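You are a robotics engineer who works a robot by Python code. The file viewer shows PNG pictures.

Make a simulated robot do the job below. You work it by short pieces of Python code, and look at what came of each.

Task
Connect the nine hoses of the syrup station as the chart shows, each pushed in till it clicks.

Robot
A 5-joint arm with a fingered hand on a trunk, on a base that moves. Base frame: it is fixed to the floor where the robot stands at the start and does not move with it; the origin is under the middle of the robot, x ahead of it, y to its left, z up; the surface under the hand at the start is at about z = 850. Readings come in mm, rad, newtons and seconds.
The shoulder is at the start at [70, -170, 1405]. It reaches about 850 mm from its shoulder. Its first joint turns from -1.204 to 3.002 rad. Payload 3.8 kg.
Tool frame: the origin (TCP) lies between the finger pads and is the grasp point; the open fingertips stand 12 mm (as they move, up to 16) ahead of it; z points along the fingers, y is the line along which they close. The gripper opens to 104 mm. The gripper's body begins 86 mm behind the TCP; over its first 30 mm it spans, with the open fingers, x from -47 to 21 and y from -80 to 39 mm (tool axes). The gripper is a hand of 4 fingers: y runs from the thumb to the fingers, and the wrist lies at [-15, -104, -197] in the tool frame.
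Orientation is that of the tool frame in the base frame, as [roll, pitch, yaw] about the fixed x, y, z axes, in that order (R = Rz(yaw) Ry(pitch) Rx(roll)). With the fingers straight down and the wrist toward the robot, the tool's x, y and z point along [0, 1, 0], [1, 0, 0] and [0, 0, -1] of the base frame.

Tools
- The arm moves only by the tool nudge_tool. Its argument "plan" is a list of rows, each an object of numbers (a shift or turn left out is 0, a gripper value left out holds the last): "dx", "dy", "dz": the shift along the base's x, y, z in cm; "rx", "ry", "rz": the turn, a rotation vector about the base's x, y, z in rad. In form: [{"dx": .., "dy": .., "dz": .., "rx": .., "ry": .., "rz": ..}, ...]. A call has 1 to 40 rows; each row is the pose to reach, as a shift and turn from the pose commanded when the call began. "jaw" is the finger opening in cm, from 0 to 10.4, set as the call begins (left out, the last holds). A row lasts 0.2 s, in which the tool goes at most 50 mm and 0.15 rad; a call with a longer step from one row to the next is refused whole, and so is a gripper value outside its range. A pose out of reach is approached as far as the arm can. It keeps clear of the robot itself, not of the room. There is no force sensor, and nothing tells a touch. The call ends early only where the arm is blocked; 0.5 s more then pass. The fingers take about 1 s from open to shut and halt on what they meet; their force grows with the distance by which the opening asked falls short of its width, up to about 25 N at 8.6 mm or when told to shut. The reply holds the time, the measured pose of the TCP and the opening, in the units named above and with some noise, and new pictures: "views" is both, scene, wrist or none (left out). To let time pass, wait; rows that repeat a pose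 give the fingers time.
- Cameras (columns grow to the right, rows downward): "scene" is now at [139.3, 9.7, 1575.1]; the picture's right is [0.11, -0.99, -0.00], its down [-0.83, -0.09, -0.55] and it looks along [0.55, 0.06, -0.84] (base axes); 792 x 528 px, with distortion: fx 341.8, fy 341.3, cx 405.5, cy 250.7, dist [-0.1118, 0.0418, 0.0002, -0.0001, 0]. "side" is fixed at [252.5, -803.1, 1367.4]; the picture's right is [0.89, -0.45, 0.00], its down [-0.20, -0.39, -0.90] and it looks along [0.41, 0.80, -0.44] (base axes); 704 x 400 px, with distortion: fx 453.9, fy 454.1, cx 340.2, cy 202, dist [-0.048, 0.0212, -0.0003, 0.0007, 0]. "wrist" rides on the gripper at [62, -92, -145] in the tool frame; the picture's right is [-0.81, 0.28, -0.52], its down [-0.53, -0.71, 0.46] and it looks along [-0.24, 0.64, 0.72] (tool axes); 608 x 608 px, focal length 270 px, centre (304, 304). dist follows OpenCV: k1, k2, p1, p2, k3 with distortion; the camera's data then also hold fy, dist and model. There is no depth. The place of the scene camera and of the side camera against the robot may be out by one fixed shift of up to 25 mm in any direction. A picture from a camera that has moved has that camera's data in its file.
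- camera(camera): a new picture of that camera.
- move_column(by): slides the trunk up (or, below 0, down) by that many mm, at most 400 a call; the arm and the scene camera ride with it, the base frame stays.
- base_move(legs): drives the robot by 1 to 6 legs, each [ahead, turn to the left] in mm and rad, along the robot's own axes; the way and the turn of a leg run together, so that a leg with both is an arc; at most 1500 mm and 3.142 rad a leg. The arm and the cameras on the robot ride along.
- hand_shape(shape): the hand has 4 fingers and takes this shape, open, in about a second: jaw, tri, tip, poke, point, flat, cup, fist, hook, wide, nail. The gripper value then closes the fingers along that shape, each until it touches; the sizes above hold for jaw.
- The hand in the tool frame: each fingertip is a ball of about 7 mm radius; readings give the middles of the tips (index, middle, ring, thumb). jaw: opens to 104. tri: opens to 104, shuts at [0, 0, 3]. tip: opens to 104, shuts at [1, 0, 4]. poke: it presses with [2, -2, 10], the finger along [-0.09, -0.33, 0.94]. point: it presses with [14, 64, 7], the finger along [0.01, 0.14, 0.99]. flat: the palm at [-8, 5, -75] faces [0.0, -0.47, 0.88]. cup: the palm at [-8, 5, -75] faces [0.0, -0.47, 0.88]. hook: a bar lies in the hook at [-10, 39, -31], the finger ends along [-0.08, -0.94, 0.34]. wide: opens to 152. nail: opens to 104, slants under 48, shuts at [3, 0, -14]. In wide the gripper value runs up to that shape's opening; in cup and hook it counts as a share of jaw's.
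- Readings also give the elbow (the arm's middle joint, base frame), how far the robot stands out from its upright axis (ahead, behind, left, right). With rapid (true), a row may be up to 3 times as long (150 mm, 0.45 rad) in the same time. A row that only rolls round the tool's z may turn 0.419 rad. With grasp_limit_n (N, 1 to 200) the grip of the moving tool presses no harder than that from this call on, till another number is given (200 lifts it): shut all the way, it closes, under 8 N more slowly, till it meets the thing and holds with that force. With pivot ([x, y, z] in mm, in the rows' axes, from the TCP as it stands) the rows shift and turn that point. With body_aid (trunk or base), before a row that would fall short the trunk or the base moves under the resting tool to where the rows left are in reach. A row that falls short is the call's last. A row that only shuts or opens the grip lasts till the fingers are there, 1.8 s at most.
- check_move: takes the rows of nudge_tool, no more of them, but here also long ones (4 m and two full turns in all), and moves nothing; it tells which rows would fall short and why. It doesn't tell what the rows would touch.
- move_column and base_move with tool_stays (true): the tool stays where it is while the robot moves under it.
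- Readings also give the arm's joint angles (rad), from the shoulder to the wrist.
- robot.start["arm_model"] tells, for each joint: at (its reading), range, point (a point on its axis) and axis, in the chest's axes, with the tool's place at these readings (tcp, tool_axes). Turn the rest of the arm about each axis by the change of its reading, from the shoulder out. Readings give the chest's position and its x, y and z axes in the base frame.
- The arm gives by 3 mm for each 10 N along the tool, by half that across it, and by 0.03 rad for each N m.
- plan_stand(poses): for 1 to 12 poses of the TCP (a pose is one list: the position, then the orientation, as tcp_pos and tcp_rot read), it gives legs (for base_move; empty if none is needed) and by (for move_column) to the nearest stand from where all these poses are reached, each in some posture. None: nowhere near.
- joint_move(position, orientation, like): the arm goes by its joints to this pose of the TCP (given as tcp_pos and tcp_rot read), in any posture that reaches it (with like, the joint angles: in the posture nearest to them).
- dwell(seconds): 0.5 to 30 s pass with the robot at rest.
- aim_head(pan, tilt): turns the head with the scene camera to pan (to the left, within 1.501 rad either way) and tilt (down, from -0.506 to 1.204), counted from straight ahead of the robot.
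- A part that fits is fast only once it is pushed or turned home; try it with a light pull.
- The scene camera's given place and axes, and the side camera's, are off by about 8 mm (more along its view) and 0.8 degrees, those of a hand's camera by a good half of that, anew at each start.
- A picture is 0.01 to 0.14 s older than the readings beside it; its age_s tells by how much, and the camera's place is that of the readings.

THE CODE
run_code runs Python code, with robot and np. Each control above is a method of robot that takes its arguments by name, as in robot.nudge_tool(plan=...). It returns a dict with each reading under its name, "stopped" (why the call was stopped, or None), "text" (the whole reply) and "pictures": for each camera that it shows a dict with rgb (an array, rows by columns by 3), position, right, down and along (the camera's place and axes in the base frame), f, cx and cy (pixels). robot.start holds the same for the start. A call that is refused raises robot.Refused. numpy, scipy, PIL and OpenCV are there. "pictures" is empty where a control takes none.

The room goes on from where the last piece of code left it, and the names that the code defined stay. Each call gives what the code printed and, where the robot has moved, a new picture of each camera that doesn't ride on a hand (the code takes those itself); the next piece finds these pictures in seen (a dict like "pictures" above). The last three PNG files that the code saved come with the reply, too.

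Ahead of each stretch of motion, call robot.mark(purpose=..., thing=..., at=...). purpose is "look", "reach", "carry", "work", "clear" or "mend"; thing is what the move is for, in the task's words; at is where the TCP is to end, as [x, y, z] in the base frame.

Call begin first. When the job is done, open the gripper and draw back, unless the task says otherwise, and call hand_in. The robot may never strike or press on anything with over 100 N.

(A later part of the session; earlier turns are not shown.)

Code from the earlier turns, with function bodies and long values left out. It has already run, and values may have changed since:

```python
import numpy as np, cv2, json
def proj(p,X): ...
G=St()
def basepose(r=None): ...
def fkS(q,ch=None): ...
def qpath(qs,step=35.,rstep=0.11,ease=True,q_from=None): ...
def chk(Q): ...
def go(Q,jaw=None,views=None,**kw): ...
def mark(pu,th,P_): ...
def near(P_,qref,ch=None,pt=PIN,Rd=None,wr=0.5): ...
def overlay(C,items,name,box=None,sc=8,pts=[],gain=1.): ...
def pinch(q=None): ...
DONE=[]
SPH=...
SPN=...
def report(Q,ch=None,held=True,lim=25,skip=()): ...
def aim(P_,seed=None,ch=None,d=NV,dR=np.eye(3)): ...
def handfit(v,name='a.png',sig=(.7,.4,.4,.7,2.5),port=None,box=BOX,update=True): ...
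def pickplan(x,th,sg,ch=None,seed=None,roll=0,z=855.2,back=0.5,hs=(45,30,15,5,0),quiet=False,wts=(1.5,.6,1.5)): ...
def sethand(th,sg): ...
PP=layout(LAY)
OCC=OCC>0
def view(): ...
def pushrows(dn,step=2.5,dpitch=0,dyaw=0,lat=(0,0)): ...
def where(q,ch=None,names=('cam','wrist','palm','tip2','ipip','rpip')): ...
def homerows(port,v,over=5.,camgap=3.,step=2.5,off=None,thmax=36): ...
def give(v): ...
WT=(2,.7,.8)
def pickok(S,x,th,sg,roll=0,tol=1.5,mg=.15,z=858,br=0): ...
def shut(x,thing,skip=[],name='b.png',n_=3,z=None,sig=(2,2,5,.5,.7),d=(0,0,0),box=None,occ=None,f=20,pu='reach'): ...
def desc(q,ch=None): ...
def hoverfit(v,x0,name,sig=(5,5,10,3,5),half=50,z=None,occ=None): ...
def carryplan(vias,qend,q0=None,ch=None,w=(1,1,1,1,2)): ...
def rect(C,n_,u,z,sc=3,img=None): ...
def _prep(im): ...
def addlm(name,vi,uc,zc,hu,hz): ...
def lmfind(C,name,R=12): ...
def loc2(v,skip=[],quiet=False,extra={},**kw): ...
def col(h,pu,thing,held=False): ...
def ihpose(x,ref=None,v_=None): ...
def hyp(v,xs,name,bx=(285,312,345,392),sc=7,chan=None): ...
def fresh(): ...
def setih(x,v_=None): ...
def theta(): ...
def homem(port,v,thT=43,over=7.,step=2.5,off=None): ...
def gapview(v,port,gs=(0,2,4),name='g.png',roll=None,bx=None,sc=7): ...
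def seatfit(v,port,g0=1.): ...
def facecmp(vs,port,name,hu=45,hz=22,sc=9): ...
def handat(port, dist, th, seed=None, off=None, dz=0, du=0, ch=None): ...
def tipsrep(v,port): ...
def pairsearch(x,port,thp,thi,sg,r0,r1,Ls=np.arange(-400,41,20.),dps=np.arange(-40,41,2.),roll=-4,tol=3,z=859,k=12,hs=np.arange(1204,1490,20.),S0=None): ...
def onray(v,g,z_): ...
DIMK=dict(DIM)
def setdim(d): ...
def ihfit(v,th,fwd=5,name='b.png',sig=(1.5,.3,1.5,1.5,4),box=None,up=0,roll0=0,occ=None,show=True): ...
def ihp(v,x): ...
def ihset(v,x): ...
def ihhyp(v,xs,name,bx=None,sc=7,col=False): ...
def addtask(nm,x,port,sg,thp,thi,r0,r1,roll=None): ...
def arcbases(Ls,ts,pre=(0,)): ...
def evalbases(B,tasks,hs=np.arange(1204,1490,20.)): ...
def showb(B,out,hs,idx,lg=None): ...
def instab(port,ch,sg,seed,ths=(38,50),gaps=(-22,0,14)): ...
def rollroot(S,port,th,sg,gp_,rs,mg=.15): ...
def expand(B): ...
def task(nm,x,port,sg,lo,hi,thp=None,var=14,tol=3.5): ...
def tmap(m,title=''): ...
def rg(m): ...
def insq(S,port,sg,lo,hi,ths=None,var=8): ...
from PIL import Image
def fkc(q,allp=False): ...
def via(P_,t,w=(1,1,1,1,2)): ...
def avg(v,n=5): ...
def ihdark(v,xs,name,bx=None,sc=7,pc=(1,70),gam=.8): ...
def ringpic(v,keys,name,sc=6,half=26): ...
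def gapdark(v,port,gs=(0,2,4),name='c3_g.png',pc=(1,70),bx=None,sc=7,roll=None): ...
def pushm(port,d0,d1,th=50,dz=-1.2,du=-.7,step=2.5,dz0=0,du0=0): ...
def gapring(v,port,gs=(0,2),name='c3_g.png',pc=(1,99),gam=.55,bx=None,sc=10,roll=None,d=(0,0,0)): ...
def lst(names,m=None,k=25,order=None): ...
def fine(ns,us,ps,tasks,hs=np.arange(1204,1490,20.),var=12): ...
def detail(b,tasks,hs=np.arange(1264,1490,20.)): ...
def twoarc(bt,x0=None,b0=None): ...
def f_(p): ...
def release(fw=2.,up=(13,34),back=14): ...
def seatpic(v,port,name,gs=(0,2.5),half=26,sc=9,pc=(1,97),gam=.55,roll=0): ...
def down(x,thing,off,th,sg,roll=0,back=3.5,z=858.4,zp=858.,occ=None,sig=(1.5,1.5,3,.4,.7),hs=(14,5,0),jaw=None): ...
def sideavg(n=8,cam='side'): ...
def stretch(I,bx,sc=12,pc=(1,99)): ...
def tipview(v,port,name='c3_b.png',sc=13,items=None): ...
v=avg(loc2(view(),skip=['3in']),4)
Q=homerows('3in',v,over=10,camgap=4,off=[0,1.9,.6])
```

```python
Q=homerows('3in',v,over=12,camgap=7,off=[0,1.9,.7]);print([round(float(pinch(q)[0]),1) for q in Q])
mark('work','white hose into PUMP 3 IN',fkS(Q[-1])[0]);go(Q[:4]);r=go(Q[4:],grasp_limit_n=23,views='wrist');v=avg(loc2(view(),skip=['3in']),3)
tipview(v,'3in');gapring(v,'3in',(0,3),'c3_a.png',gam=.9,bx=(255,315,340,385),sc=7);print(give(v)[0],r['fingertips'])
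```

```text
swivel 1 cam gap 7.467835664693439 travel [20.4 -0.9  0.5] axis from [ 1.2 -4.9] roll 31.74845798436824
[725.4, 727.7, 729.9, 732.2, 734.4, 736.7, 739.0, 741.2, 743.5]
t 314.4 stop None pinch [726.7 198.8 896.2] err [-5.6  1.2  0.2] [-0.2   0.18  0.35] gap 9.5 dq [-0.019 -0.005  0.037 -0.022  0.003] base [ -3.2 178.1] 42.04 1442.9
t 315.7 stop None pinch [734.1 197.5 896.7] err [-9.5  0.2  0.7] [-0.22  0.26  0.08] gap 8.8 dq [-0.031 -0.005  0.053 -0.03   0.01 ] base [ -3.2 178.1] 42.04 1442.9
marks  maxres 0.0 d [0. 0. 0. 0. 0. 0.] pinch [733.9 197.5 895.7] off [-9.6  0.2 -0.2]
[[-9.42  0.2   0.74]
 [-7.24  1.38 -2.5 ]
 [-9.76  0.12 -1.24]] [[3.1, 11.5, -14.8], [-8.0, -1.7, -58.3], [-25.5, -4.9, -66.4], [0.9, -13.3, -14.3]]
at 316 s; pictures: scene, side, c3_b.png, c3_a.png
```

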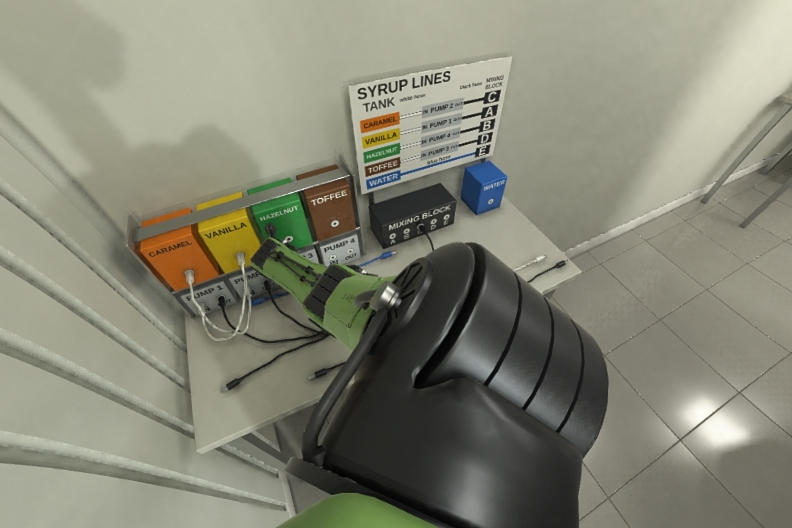

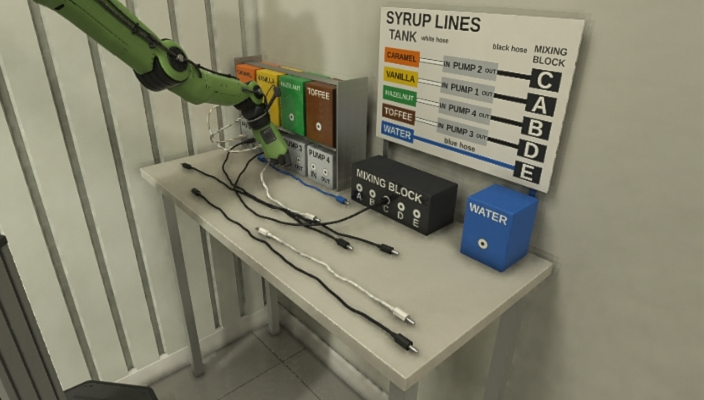

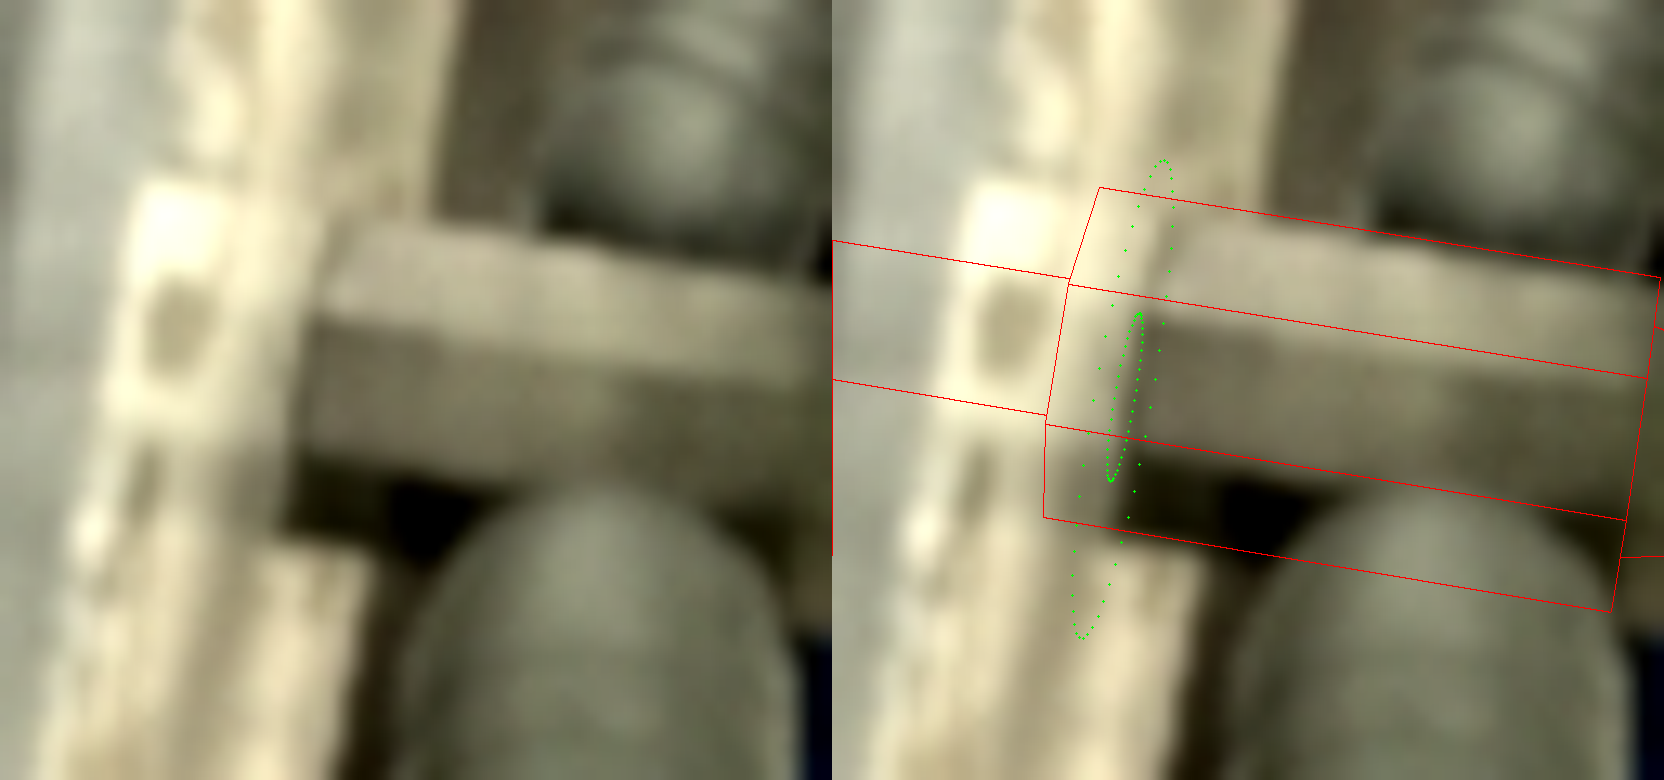

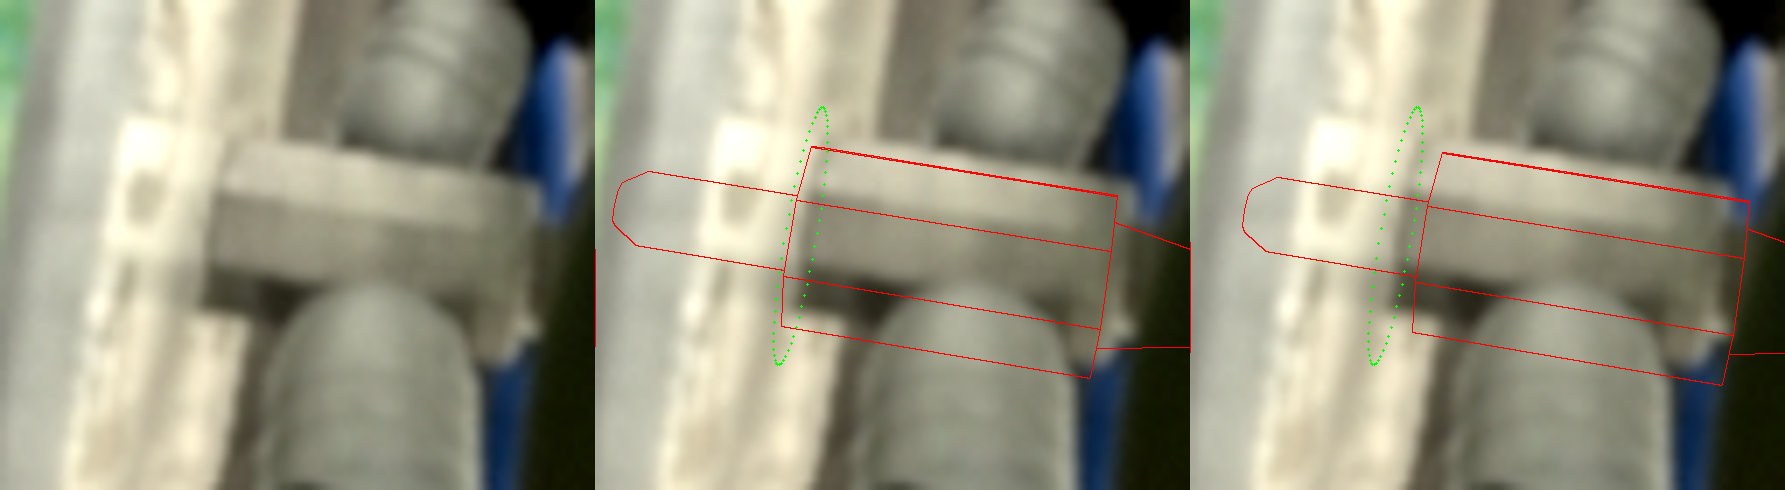

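```python
v1=v;Q=pushrows(-14.5,step=5,lat=(.6,0));mark('work','white hose in PUMP 3 IN: light pull',fkS(Q[-1])[0]);r=go(list(Q),grasp_limit_n=18,views='wrist');v=avg(loc2(view(),skip=['3in']),3)
print(give(v)[0],r['fingertips']);bx=(245,305,345,390);Image.fromarray(np.hstack([stretch(v_['avg'],bx,9) for v_ in (v1,v)])).save('c3_a.png')
```

```text
t 316.5 stop None pinch [731.1 198.1 895.7] err [ 2.1  0.2 -0.2] [ 0.12 -0.07  0.21] gap 7.6 dq [-0.003 -0.     0.012 -0.003 -0.001] base [ -3.2 178.1] 42.04 1442.9
marks  maxres 0.0 d [0. 0. 0. 0. 0. 0.] pinch [730.4 198.4 895.3] off [ 1.4  0.5 -0.7]
[[ 2.06  0.17 -0.26]
 [ 0.56  1.75  1.87]
 [ 0.73  0.77 -1.1 ]] [[4.5, 10.9, -12.8], [-8.0, -1.7, -58.3], [-25.5, -4.9, -66.4], [2.5, -15.0, -14.5]]
at 317 s; pictures: scene, side, c3_a.png
```

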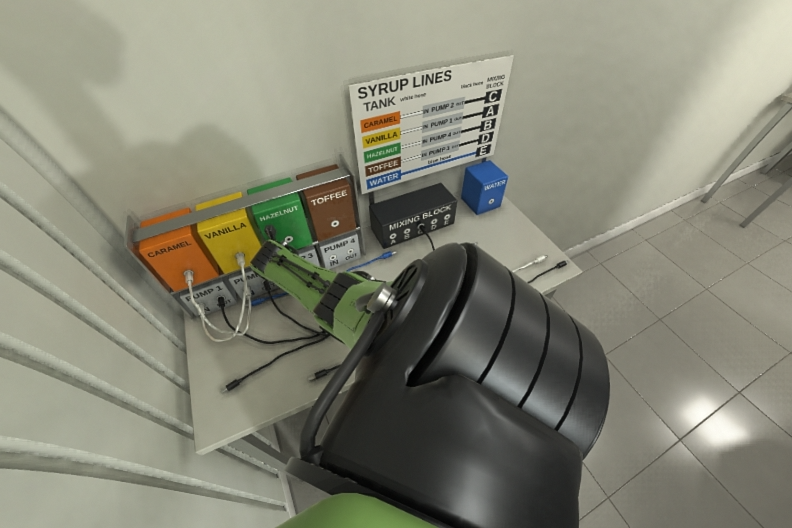

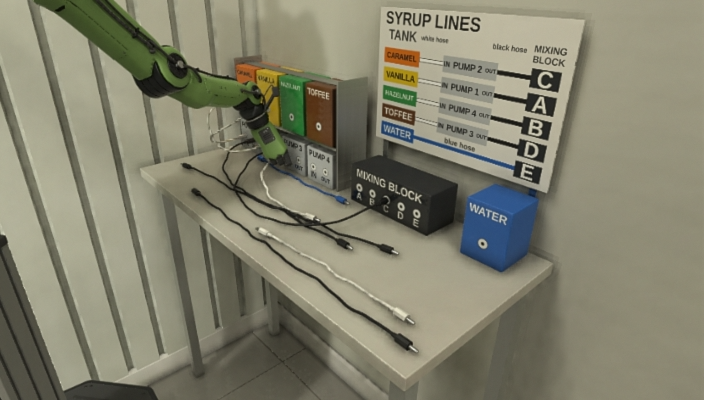

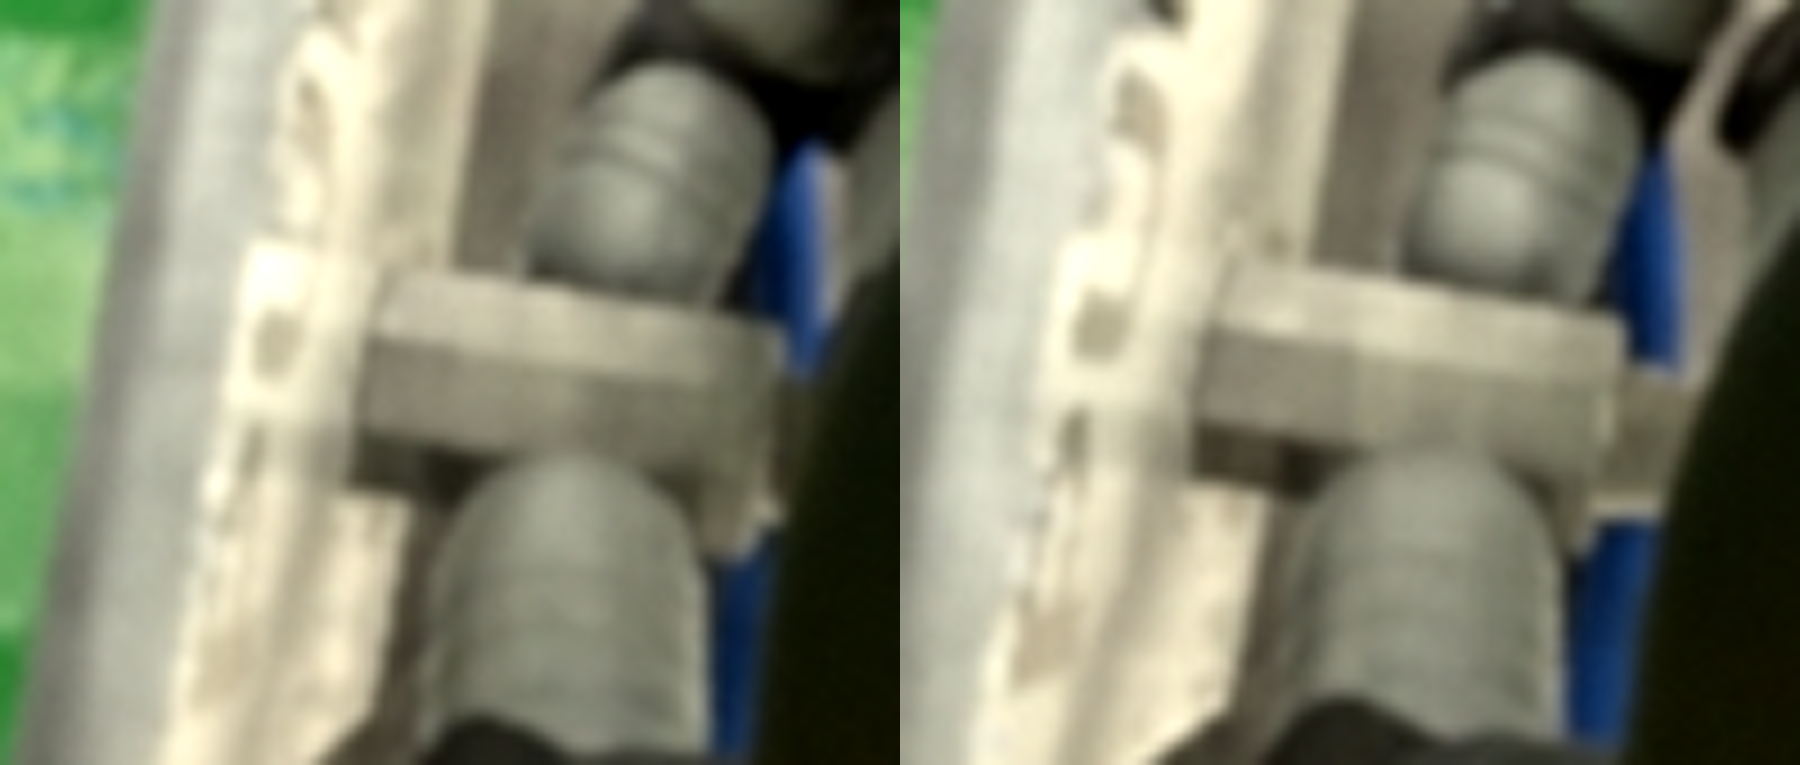

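```python
DONE.append('3in');Qa=release(fw=1.5,up=(13,30),back=16);svh=(G.c.copy(),G.Rp.copy(),G.tip.copy(),G.ax.copy())
xK=np.array([525,408,98.]);b_,h_=basepose();ok,qq,res=pickok(np.array([[*b_,h_]]),xK,28,1,tol=9);print(qq,res);sethand(28,1)
qs=pickplan(xK-[-2.5,2,0],28,1,seed=qq[0],z=857,back=3.5,hs=(38,25,14,5,0),wts=WT,roll=-2)
print(desc(qs[0]));print(desc(qs[-1]));where(qs[0],names=SPN[:18])
Cc=sideavg(2,'scene');Cd=sideavg(2)
def drawhand(C,q,box,sc,ch=None):
    im=np.array(Image.fromarray(C['rgb']).crop(box).resize(((box[2]-box[0])*sc,(box[3]-box[1])*sc),Image.BICUBIC));p_,R=fkS(q,ch)
    for s_ in SPH:
        P_=p_+R@s_[:3];uv=(proj(C,[P_])[0]-box[:2]+.5)*sc;rr=np.linalg.norm(proj(C,[P_+C['right']*s_[3]])[0]-proj(C,[P_])[0])*sc;cv2.circle(im,tuple(uv.round().astype(int).tolist()),int(rr),(255,0,0),1)
    return im
Image.fromarray(drawhand(Cc,qs[0],(160,250,360,420),5)).save('c3_a.png');Image.fromarray(drawhand(Cd,qs[0],(130,70,330,220),5)).save('c3_b.png')
```

```text
[[ 0.09  0.05  1.22 -0.5   0.83]] [4.33]
pick q [ 0.08  0.08  1.2  -0.41  0.84] err roll,pitch,yaw [0.3 2.7 3. ] 0.05
q [ 0.04  0.09  1.38 -0.56  0.87] pinch [528. 403. 895.] az 100 el 3 roll -3 cam [ 423.  376. 1039.] wrist [ 426.  284. 1036.] elbow [ 215.  105. 1106.]
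q [ 0.08  0.08  1.2  -0.41  0.84] pinch [528. 403. 857.] az 100 el 2 roll -3 cam [ 422.  375. 1000.] wrist [426. 284. 998.] elbow [ 223.  116. 1108.]
{'itip': [541.0, 404.0, 896.0], 'idip': [556.0, 402.0, 902.0], 'imid': [565.0, 398.0, 913.0], 'ipip': [572.0, 393.0, 927.0], 'imcp': [550.0, 372.0, 959.0], 'mpip': [563.0, 384.0, 906.0], 'mdip': [540.0, 383.0, 904.0], 'rpip': [563.0, 365.0, 899.0], 'rdip': [540.0, 365.0, 900.0], 'rmcp': [554.0, 339.0, 936.0], 'ttip': [515.0, 400.0, 894.0], 'tip2': [493.0, 397.0, 896.0], 'tmid': [485.0, 375.0, 926.0], 'tbase': [491.0, 359.0, 957.0], 'palm': [510.0, 336.0, 972.0], 'palm2': [470.0, 315.0, 994.0], 'wrist': [426.0, 284.0, 1036.0], 'cam': [423.0, 376.0, 1039.0]}
at 317 s; pictures: c3_a.png, c3_b.png
```

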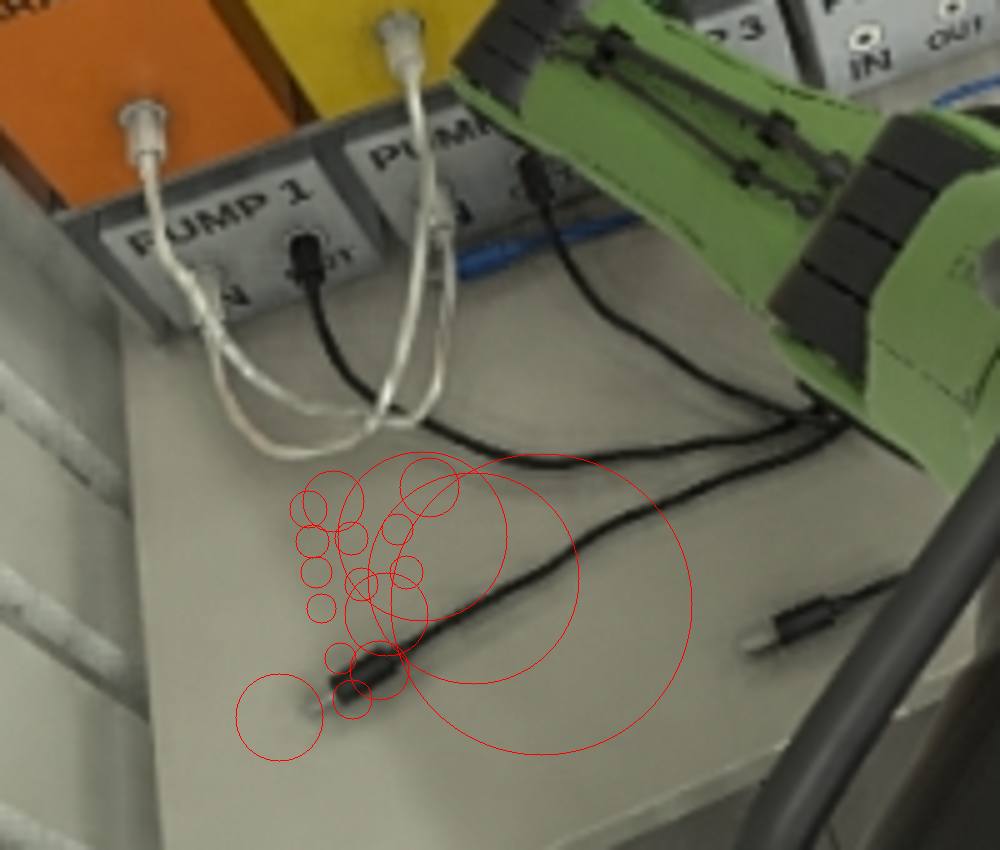

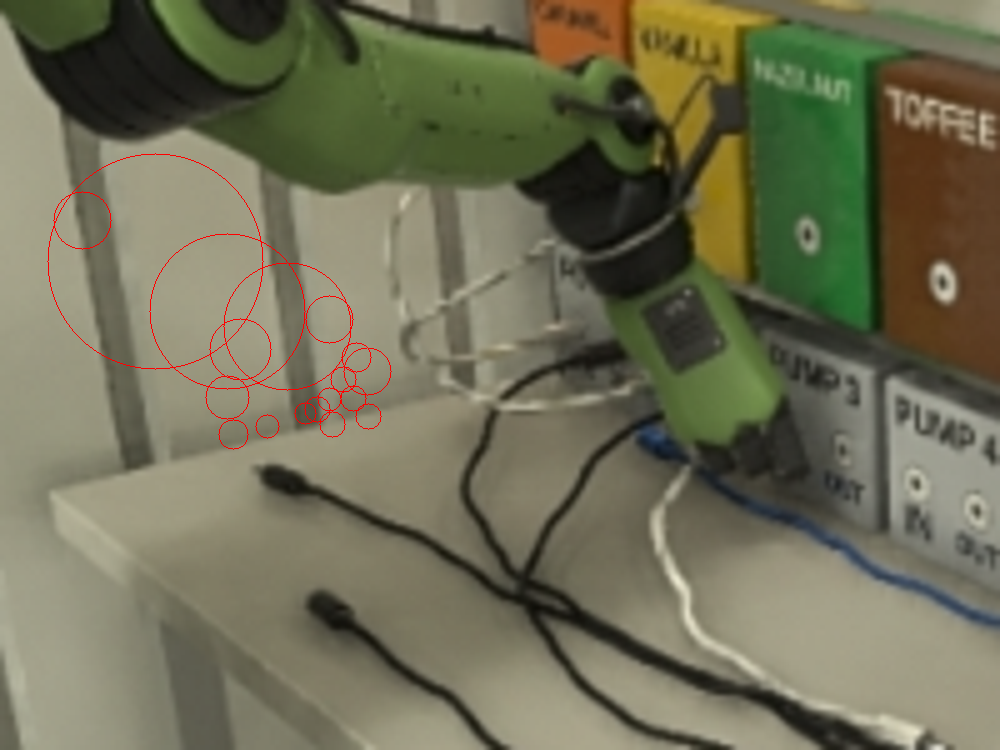

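```python
setdim(DIMK);xK=np.array([523,406,98.])
qs=pickplan(xK-[-2.5,2,0],28,1,seed=qq[0],z=857,back=3.5,hs=(45,20,5,0),wts=WT,roll=-2)
vs=carryplan([(635,192,945),(535,265,935)],qs[0],q0=Qa[-1]);Qb=list(qpath(vs+qs[:2],q_from=Qa[-1],step=36,rstep=.125));print(len(Qb),chk(Qa+Qb));report(Qa+Qb,held=False,skip=['3in'])
mark('clear','white hose in PUMP 3 IN',fkS(Qa[-1])[0]);go(Qa,jaw=2.6,grasp_limit_n=200)
mark('reach','black hose for PUMP 3 OUT',fkS(qs[-1])[0]);r=go(Qb,views='wrist');v=avg(loc2(view()),2)
x,g=hoverfit(v,xK,'c3_a.png',half=45,sig=(4,5,6,.5,1),z=857.6,occ=OCC);print(onray(v,g,857.6))
Image.fromarray(v['C']['rgb']).resize((1216,1216),Image.LANCZOS).save('c3_w.png')
```

```text
pick q [ 0.07  0.08  1.21 -0.41  0.84] err roll,pitch,yaw [0.3 2.6 3. ] 0.05
q [ 0.1   0.45  1.5  -1.4   2.15] pinch [636. 192. 944.] az 27 el 0 roll 18 cam [ 618.  234. 1119.] wrist [ 532.  202. 1127.] elbow [ 307.   28. 1143.]
q [-0.19  0.35  1.76 -0.95  1.56] pinch [536. 266. 934.] az 71 el 6 roll 11 cam [ 464.  271. 1099.] wrist [ 423.  189. 1094.] elbow [ 218.   -7. 1124.]
19 every row is in reach
clear rack/tip2:8@1 rack/cam:9@1 rack/ttip:10@0 rack/itip:12@0 rack/idip:17@1 table/ttip:19@23 table/tip2:19@23 table/itip:21@23 rack/imid:22@1 table/rpip:23@23 rack/tmid:24@1 table/rdip:24@23 | margin 0.44
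t 318.1 stop None pinch [710.1 190.3 926. ] err [-2.9  0.5 -0.3] [ 0.06 -0.06  0.52] gap 27.0 dq [-0.011 -0.001  0.017 -0.002 -0.002] base [ -3.2 178.1] 42.04 1442.9
t 322.2 stop None pinch [523.  403.4 877.9] err [-3.1  2.8  0.9] [-0.26  0.26  0.24] gap 27.0 dq [-0.003 -0.007  0.01  -0.01  -0.008] base [ -3.2 178.1] 42.04 1442.9
marks p1a p1m p2a p2b maxres 0.18 d [ 0.9 -0.3 -0.6  0.4  0.9  0.1] pinch [523.7 403.1 878.1] off [-2.3  2.6  1.1]
table fit [523.4 404.4 102.  857.6  -0.    0.2] 170.8
[523.36 404.39 857.6 ]
at 322 s; pictures: scene, side, c3_a.png, c3_w.png
```

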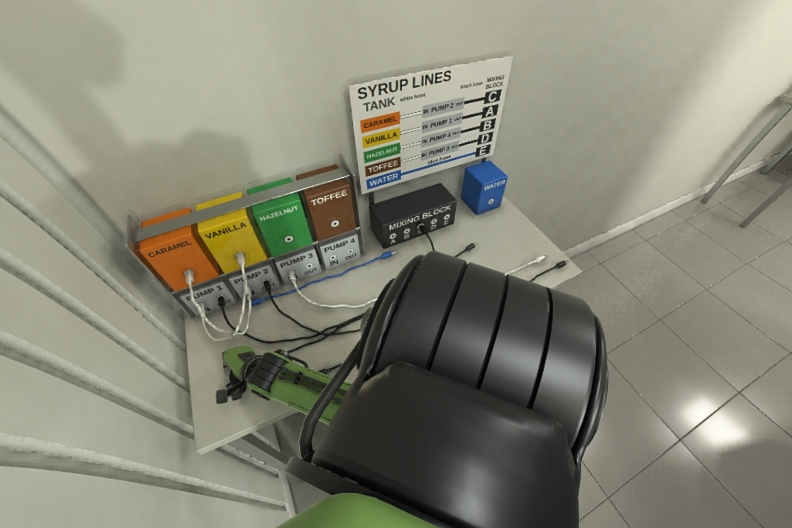

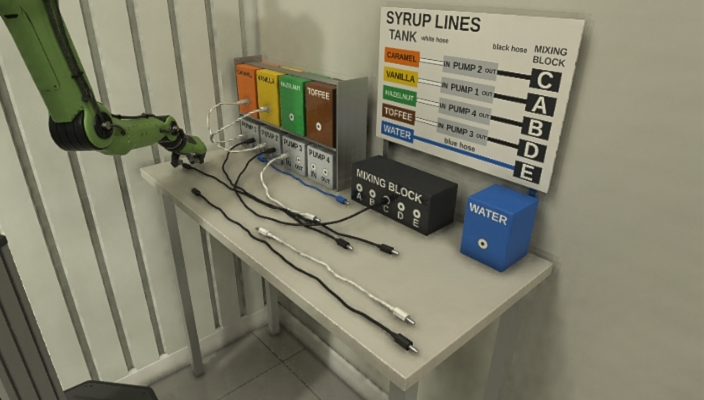

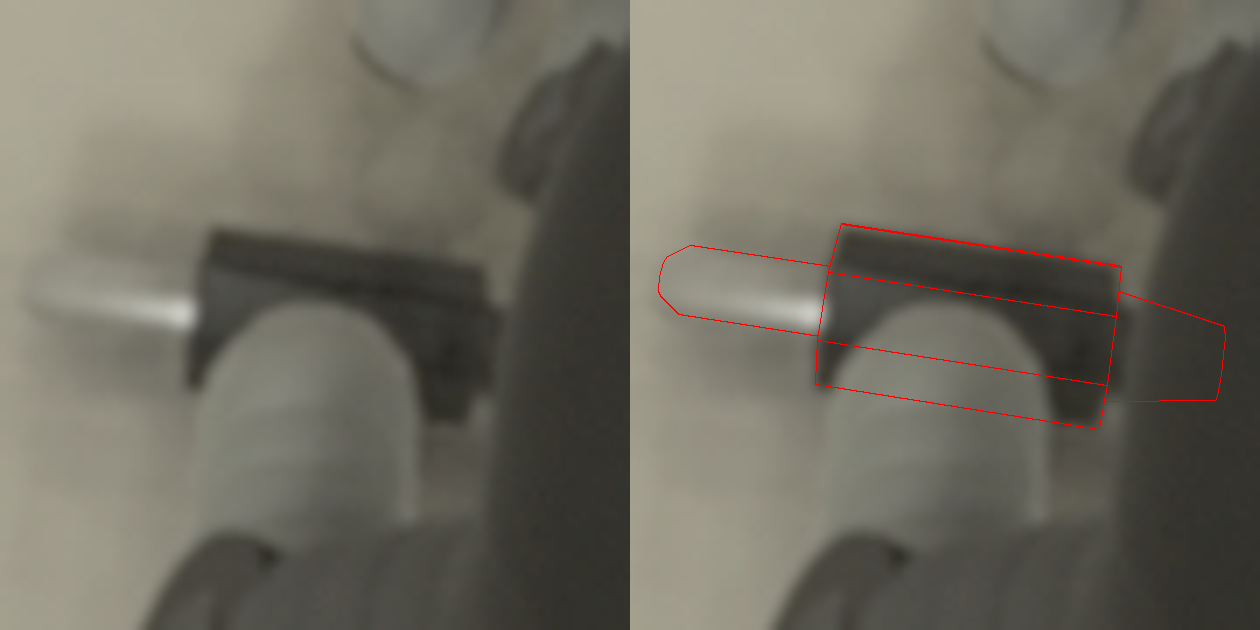

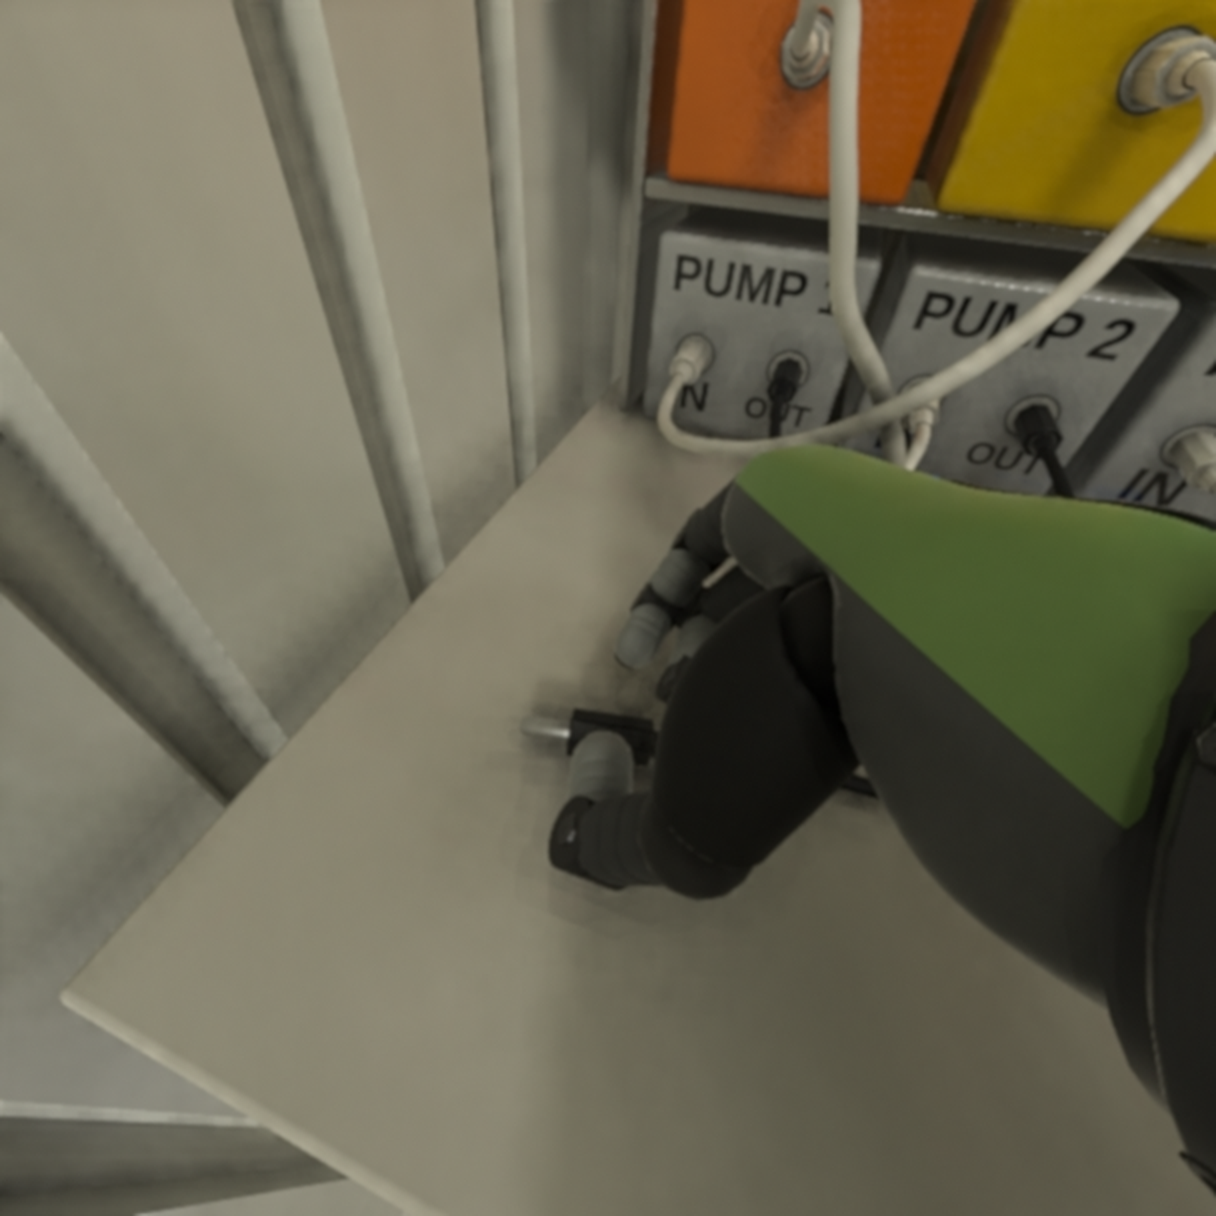

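```python
x,g,v=down(x,'black hose for PUMP 3 OUT',v['off'],28,1,roll=-4,z=858.0,zp=857.6,hs=(6,0))
```

```text
pick q [ 0.07  0.09  1.21 -0.38  0.79] err roll,pitch,yaw [0.1 1.  1.1] 0.02
t 323.1 stop None pinch [523.4 401.  860.7] err [-3.1  2.6  3.8] [0.07 0.21 0.24] gap 27.1 dq [-0.004 -0.006  0.014 -0.014 -0.006] base [ -3.2 178.1] 42.04 1442.9
marks p1a p1b p1m p2b maxres 0.1 d [ 0.3 -0.2 -0.4 -0.3  0.6  0. ] pinch [524.  400.9 860.2] off [-2.4  2.5  3.3]
table fit [523.4 404.4 100.7 857.5   0.4   0.2] 340.9
tips z [862.0, 859.4] tips-plug (fwd,left,up) [-4.3 -1.3  3.2] PIN-plug [-3.6  0.   2.7]
at 323 s; pictures: scene, side, c3_a.png
```

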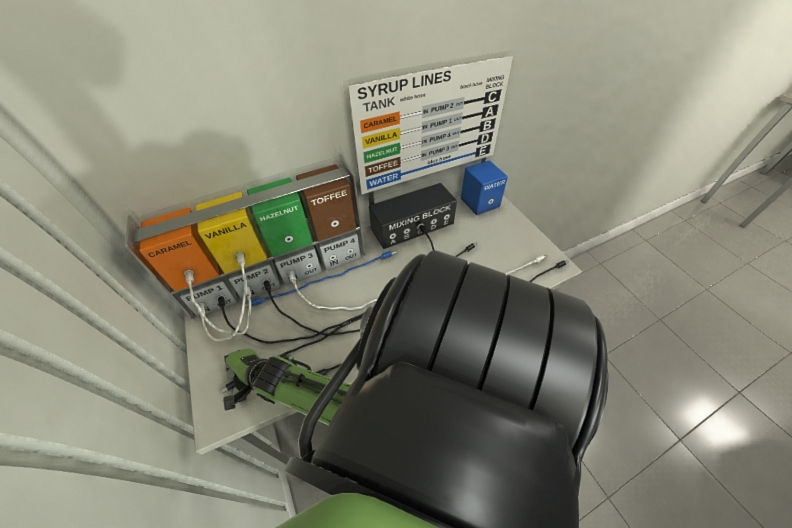

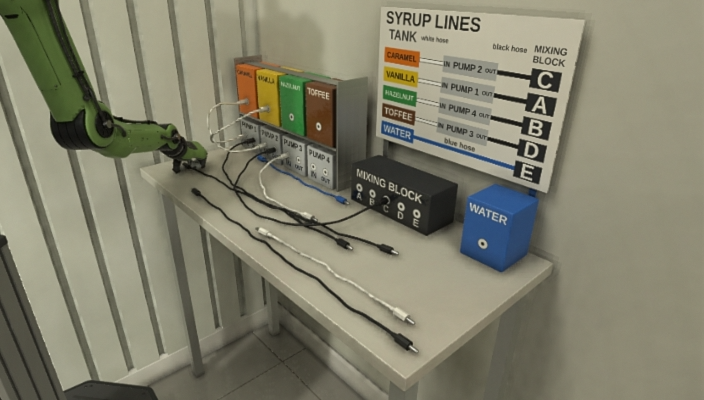

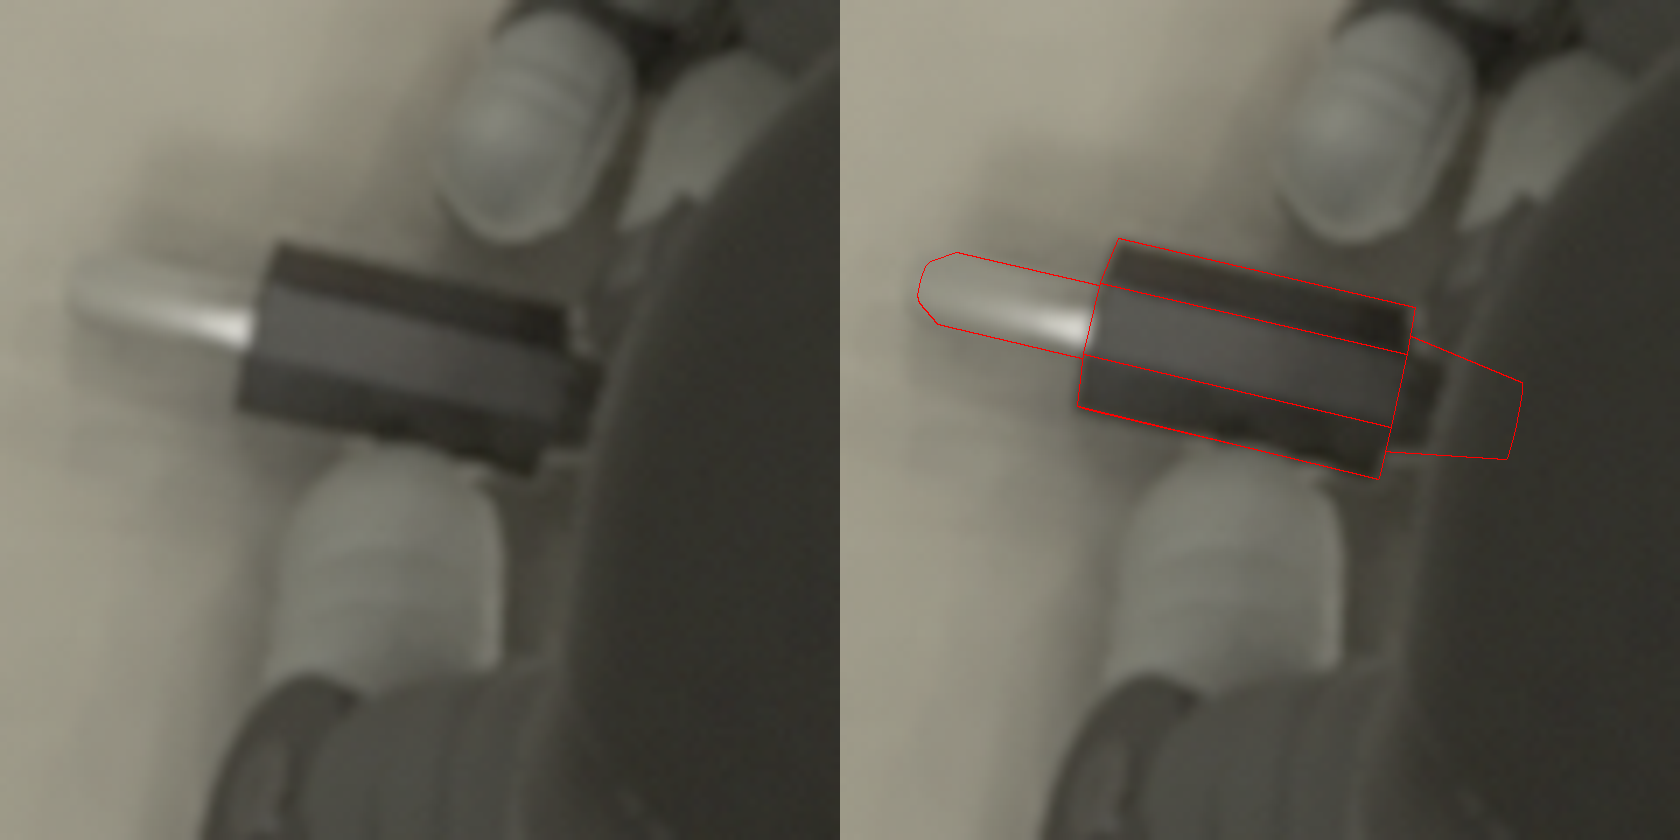

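```python
off=np.array([-2.4,2.5,1.1]);qs=pickplan(np.array(x[:3])-[off[0],off[1],0],27.5,1,z=858.0-off[2],back=3.5,hs=(0,),wts=WT,roll=1);report(qs,held=False)
mark('reach','black hose for PUMP 3 OUT',fkS(qs[-1])[0]);go(qs)
x,g,v=shut(x,'black hose for PUMP 3 OUT',name='c3_a.png',z=857.6,f=6,sig=(1.5,1.5,4,.5,.7))
```

```text
pick q [ 0.09  0.09  1.23 -0.51  0.83] err roll,pitch,yaw [0.  0.5 0.4] 0.01
clear table/ttip:-1@0 table/itip:0@0 table/tip2:0@0 table/rpip:4@0 table/idip:5@0 table/rdip:6@0 table/mdip:9@0 table/mpip:10@0 table/imid:16@0 | margin 0.49
t 324.0 stop None pinch [524.1 400.1 859.2] err [-2.4  1.6  2.3] [-0.13  0.08  0.41] gap 27.3 dq [-0.003 -0.005  0.011 -0.01  -0.009] base [ -3.2 178.1] 42.04 1442.9
t 326.3 stop None pinch [524.2 400.3 858.9] err [-2.3  1.8  2. ] [-0.12 -0.02  0.41] gap 9.5 dq [-0.001 -0.005  0.006 -0.006 -0.011] base [ -3.2 178.1] 42.04 1442.9
rings [] maxres 0.0 d [0. 0. 0. 0. 0. 0.] pinch [524.8 400.5 858.8] off [-1.6  2.   1.9]
tips [array([537.9, 402.9, 857.8]), array([510.8, 398.8, 859.5])] [[3.3, 11.9, -12.7], [-8.3, -3.6, -53.0], [-25.5, -6.1, -61.7], [3.3, -15.4, -15.3]]
table fit [525.2 405.2  98.3 857.5   0.3   0.2] 285.7
plug centre vs tips (fwd,left,up) [ 4.2 -1.5 -1.1] yaw -0.3 theta 27.4 tip dist 27.4
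at 326 s; pictures: scene, side, c3_a.png
```

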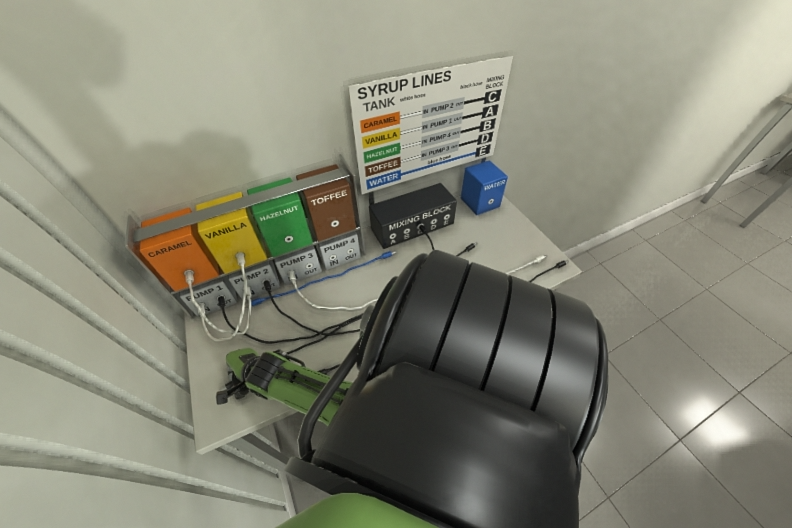

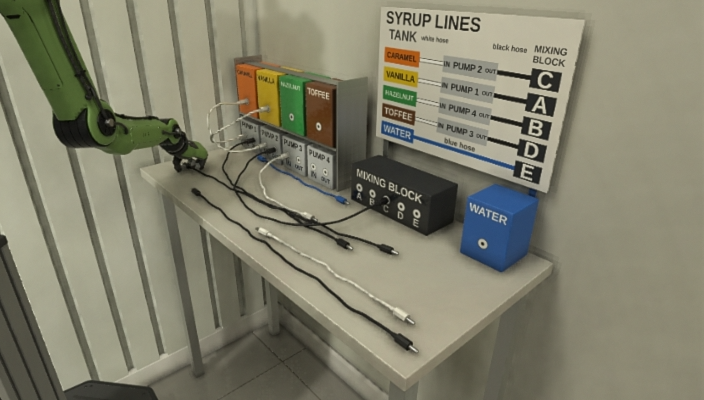

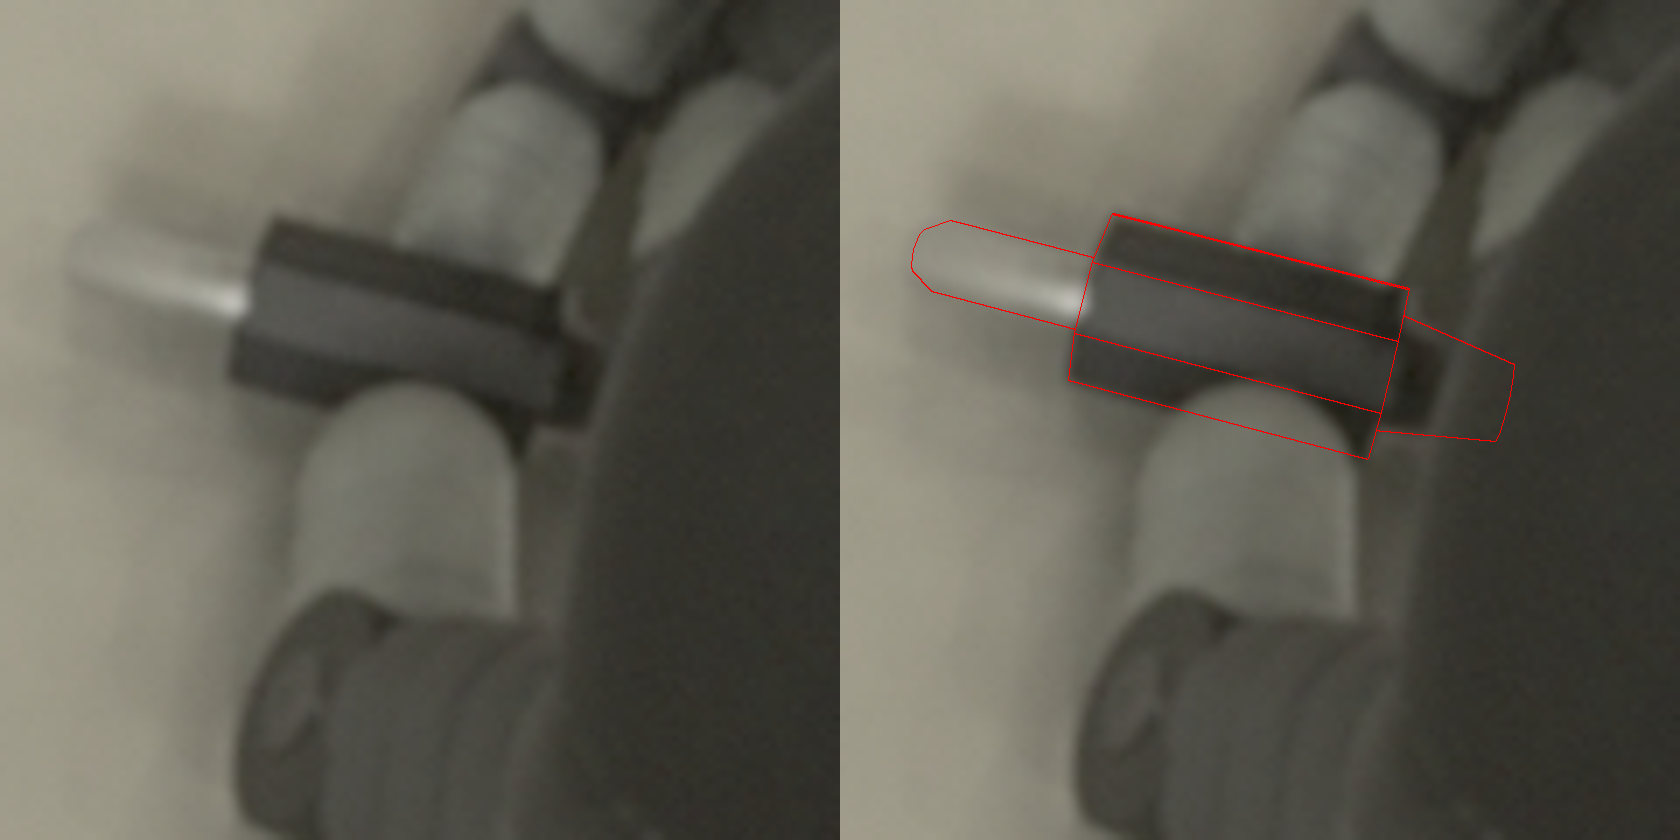

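```python
b_,h_=basepose();ok,R_,qa=insq(np.array([[*b_,h_]]),'3out',1,20,60,var=99);print(R_,qa);OFFp=np.array([-2.8,2,.3]);sd=qa[0]
qS=G.q.copy();qe,ro,e=aim(PP['3out']-[10,0,0]-OFFp,sd);qp,_,_=aim(PP['3out']-[32,0,-3]-OFFp,sd);print(desc(qe))
ql=near(pinch(qS)+[0,-2,14],qS,wr=1)
V=[ql]+[via(P_,t) for P_,t in [((543,325,900),.22),((585,250,925),.48),((640,180,926),.75)]]+[qp,qe]
Q=qpath(V,step=28,rstep=.11);print(len(Q),chk(Q));report(Q)
for gp in (0,-16): q,ro,e=aim(PP['3out']-[gp,0,0]-OFFp,sd);print(desc(q));report([q])
```

```text
[[32.06 31.58 26.53 25.68]] [[ 0.38  0.51  0.81 -0.94  2.66]]
q [ 0.36  0.47  0.93 -1.18  2.44] pinch [709. 146. 896.] az 0 el 0 roll 23 cam [ 704.  176. 1074.] wrist [ 613.  181. 1080.] elbow [ 364.   75. 1169.]
q [-0.07  0.23  1.51 -0.66  1.18] pinch [544. 325. 899.] az 84 el 5 roll 2 cam [ 448.  314. 1052.] wrist [ 433.  223. 1046.] elbow [ 219.   45. 1111.]
q [-0.09  0.4   1.6  -0.91  1.6 ] pinch [586. 251. 924.] az 64 el 5 roll 9 cam [ 512.  265. 1088.] wrist [ 466.  185. 1084.] elbow [ 251.    3. 1128.]
q [ 0.09  0.47  1.43 -1.3   2.03] pinch [641. 180. 925.] az 30 el -2 roll 15 cam [ 618.  228. 1097.] wrist [ 536.  188. 1107.] elbow [ 306.   23. 1144.]
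21 every row is in reach
clear rack/ntip:6@20 table/plug:8@0 table/ttip:9@0 table/itip:10@0 table/tip2:10@0 table/rpip:14@0 table/idip:15@0 table/rdip:15@0 table/ntip:15@0 3in/tip2:16@20 table/mdip:18@0 table/mpip:19@0 | margin 0.49
q [ 0.4   0.47  0.86 -1.15  2.42] pinch [719. 146. 896.] az 0 el 0 roll 23 cam [ 714.  175. 1074.] wrist [ 623.  180. 1080.] elbow [ 373.   82. 1176.]
clear rack/ntip:-4@0 3in/tip2:13@0 rack/cam:18@0 rack/plug:18@0 rack/tip2:22@0 rack/itip:23@0 rack/ttip:23@0 | margin 0.58
q [ 0.48  0.47  0.73 -1.08  2.39] pinch [735. 146. 896.] az 0 el 0 roll 24 cam [ 730.  173. 1075.] wrist [ 639.  178. 1081.] elbow [ 388.   95. 1188.]
clear rack/ntip:-20@0 rack/cam:2@0 rack/plug:2@0 rack/tip2:6@0 rack/itip:7@0 rack/ttip:7@0 rack/idip:10@0 3in/tip2:13@0 rack/imid:14@0 rack/ipip:18@0 rack/tmid:21@0 | margin 0.61
at 326 s; pictures: scene, side
```

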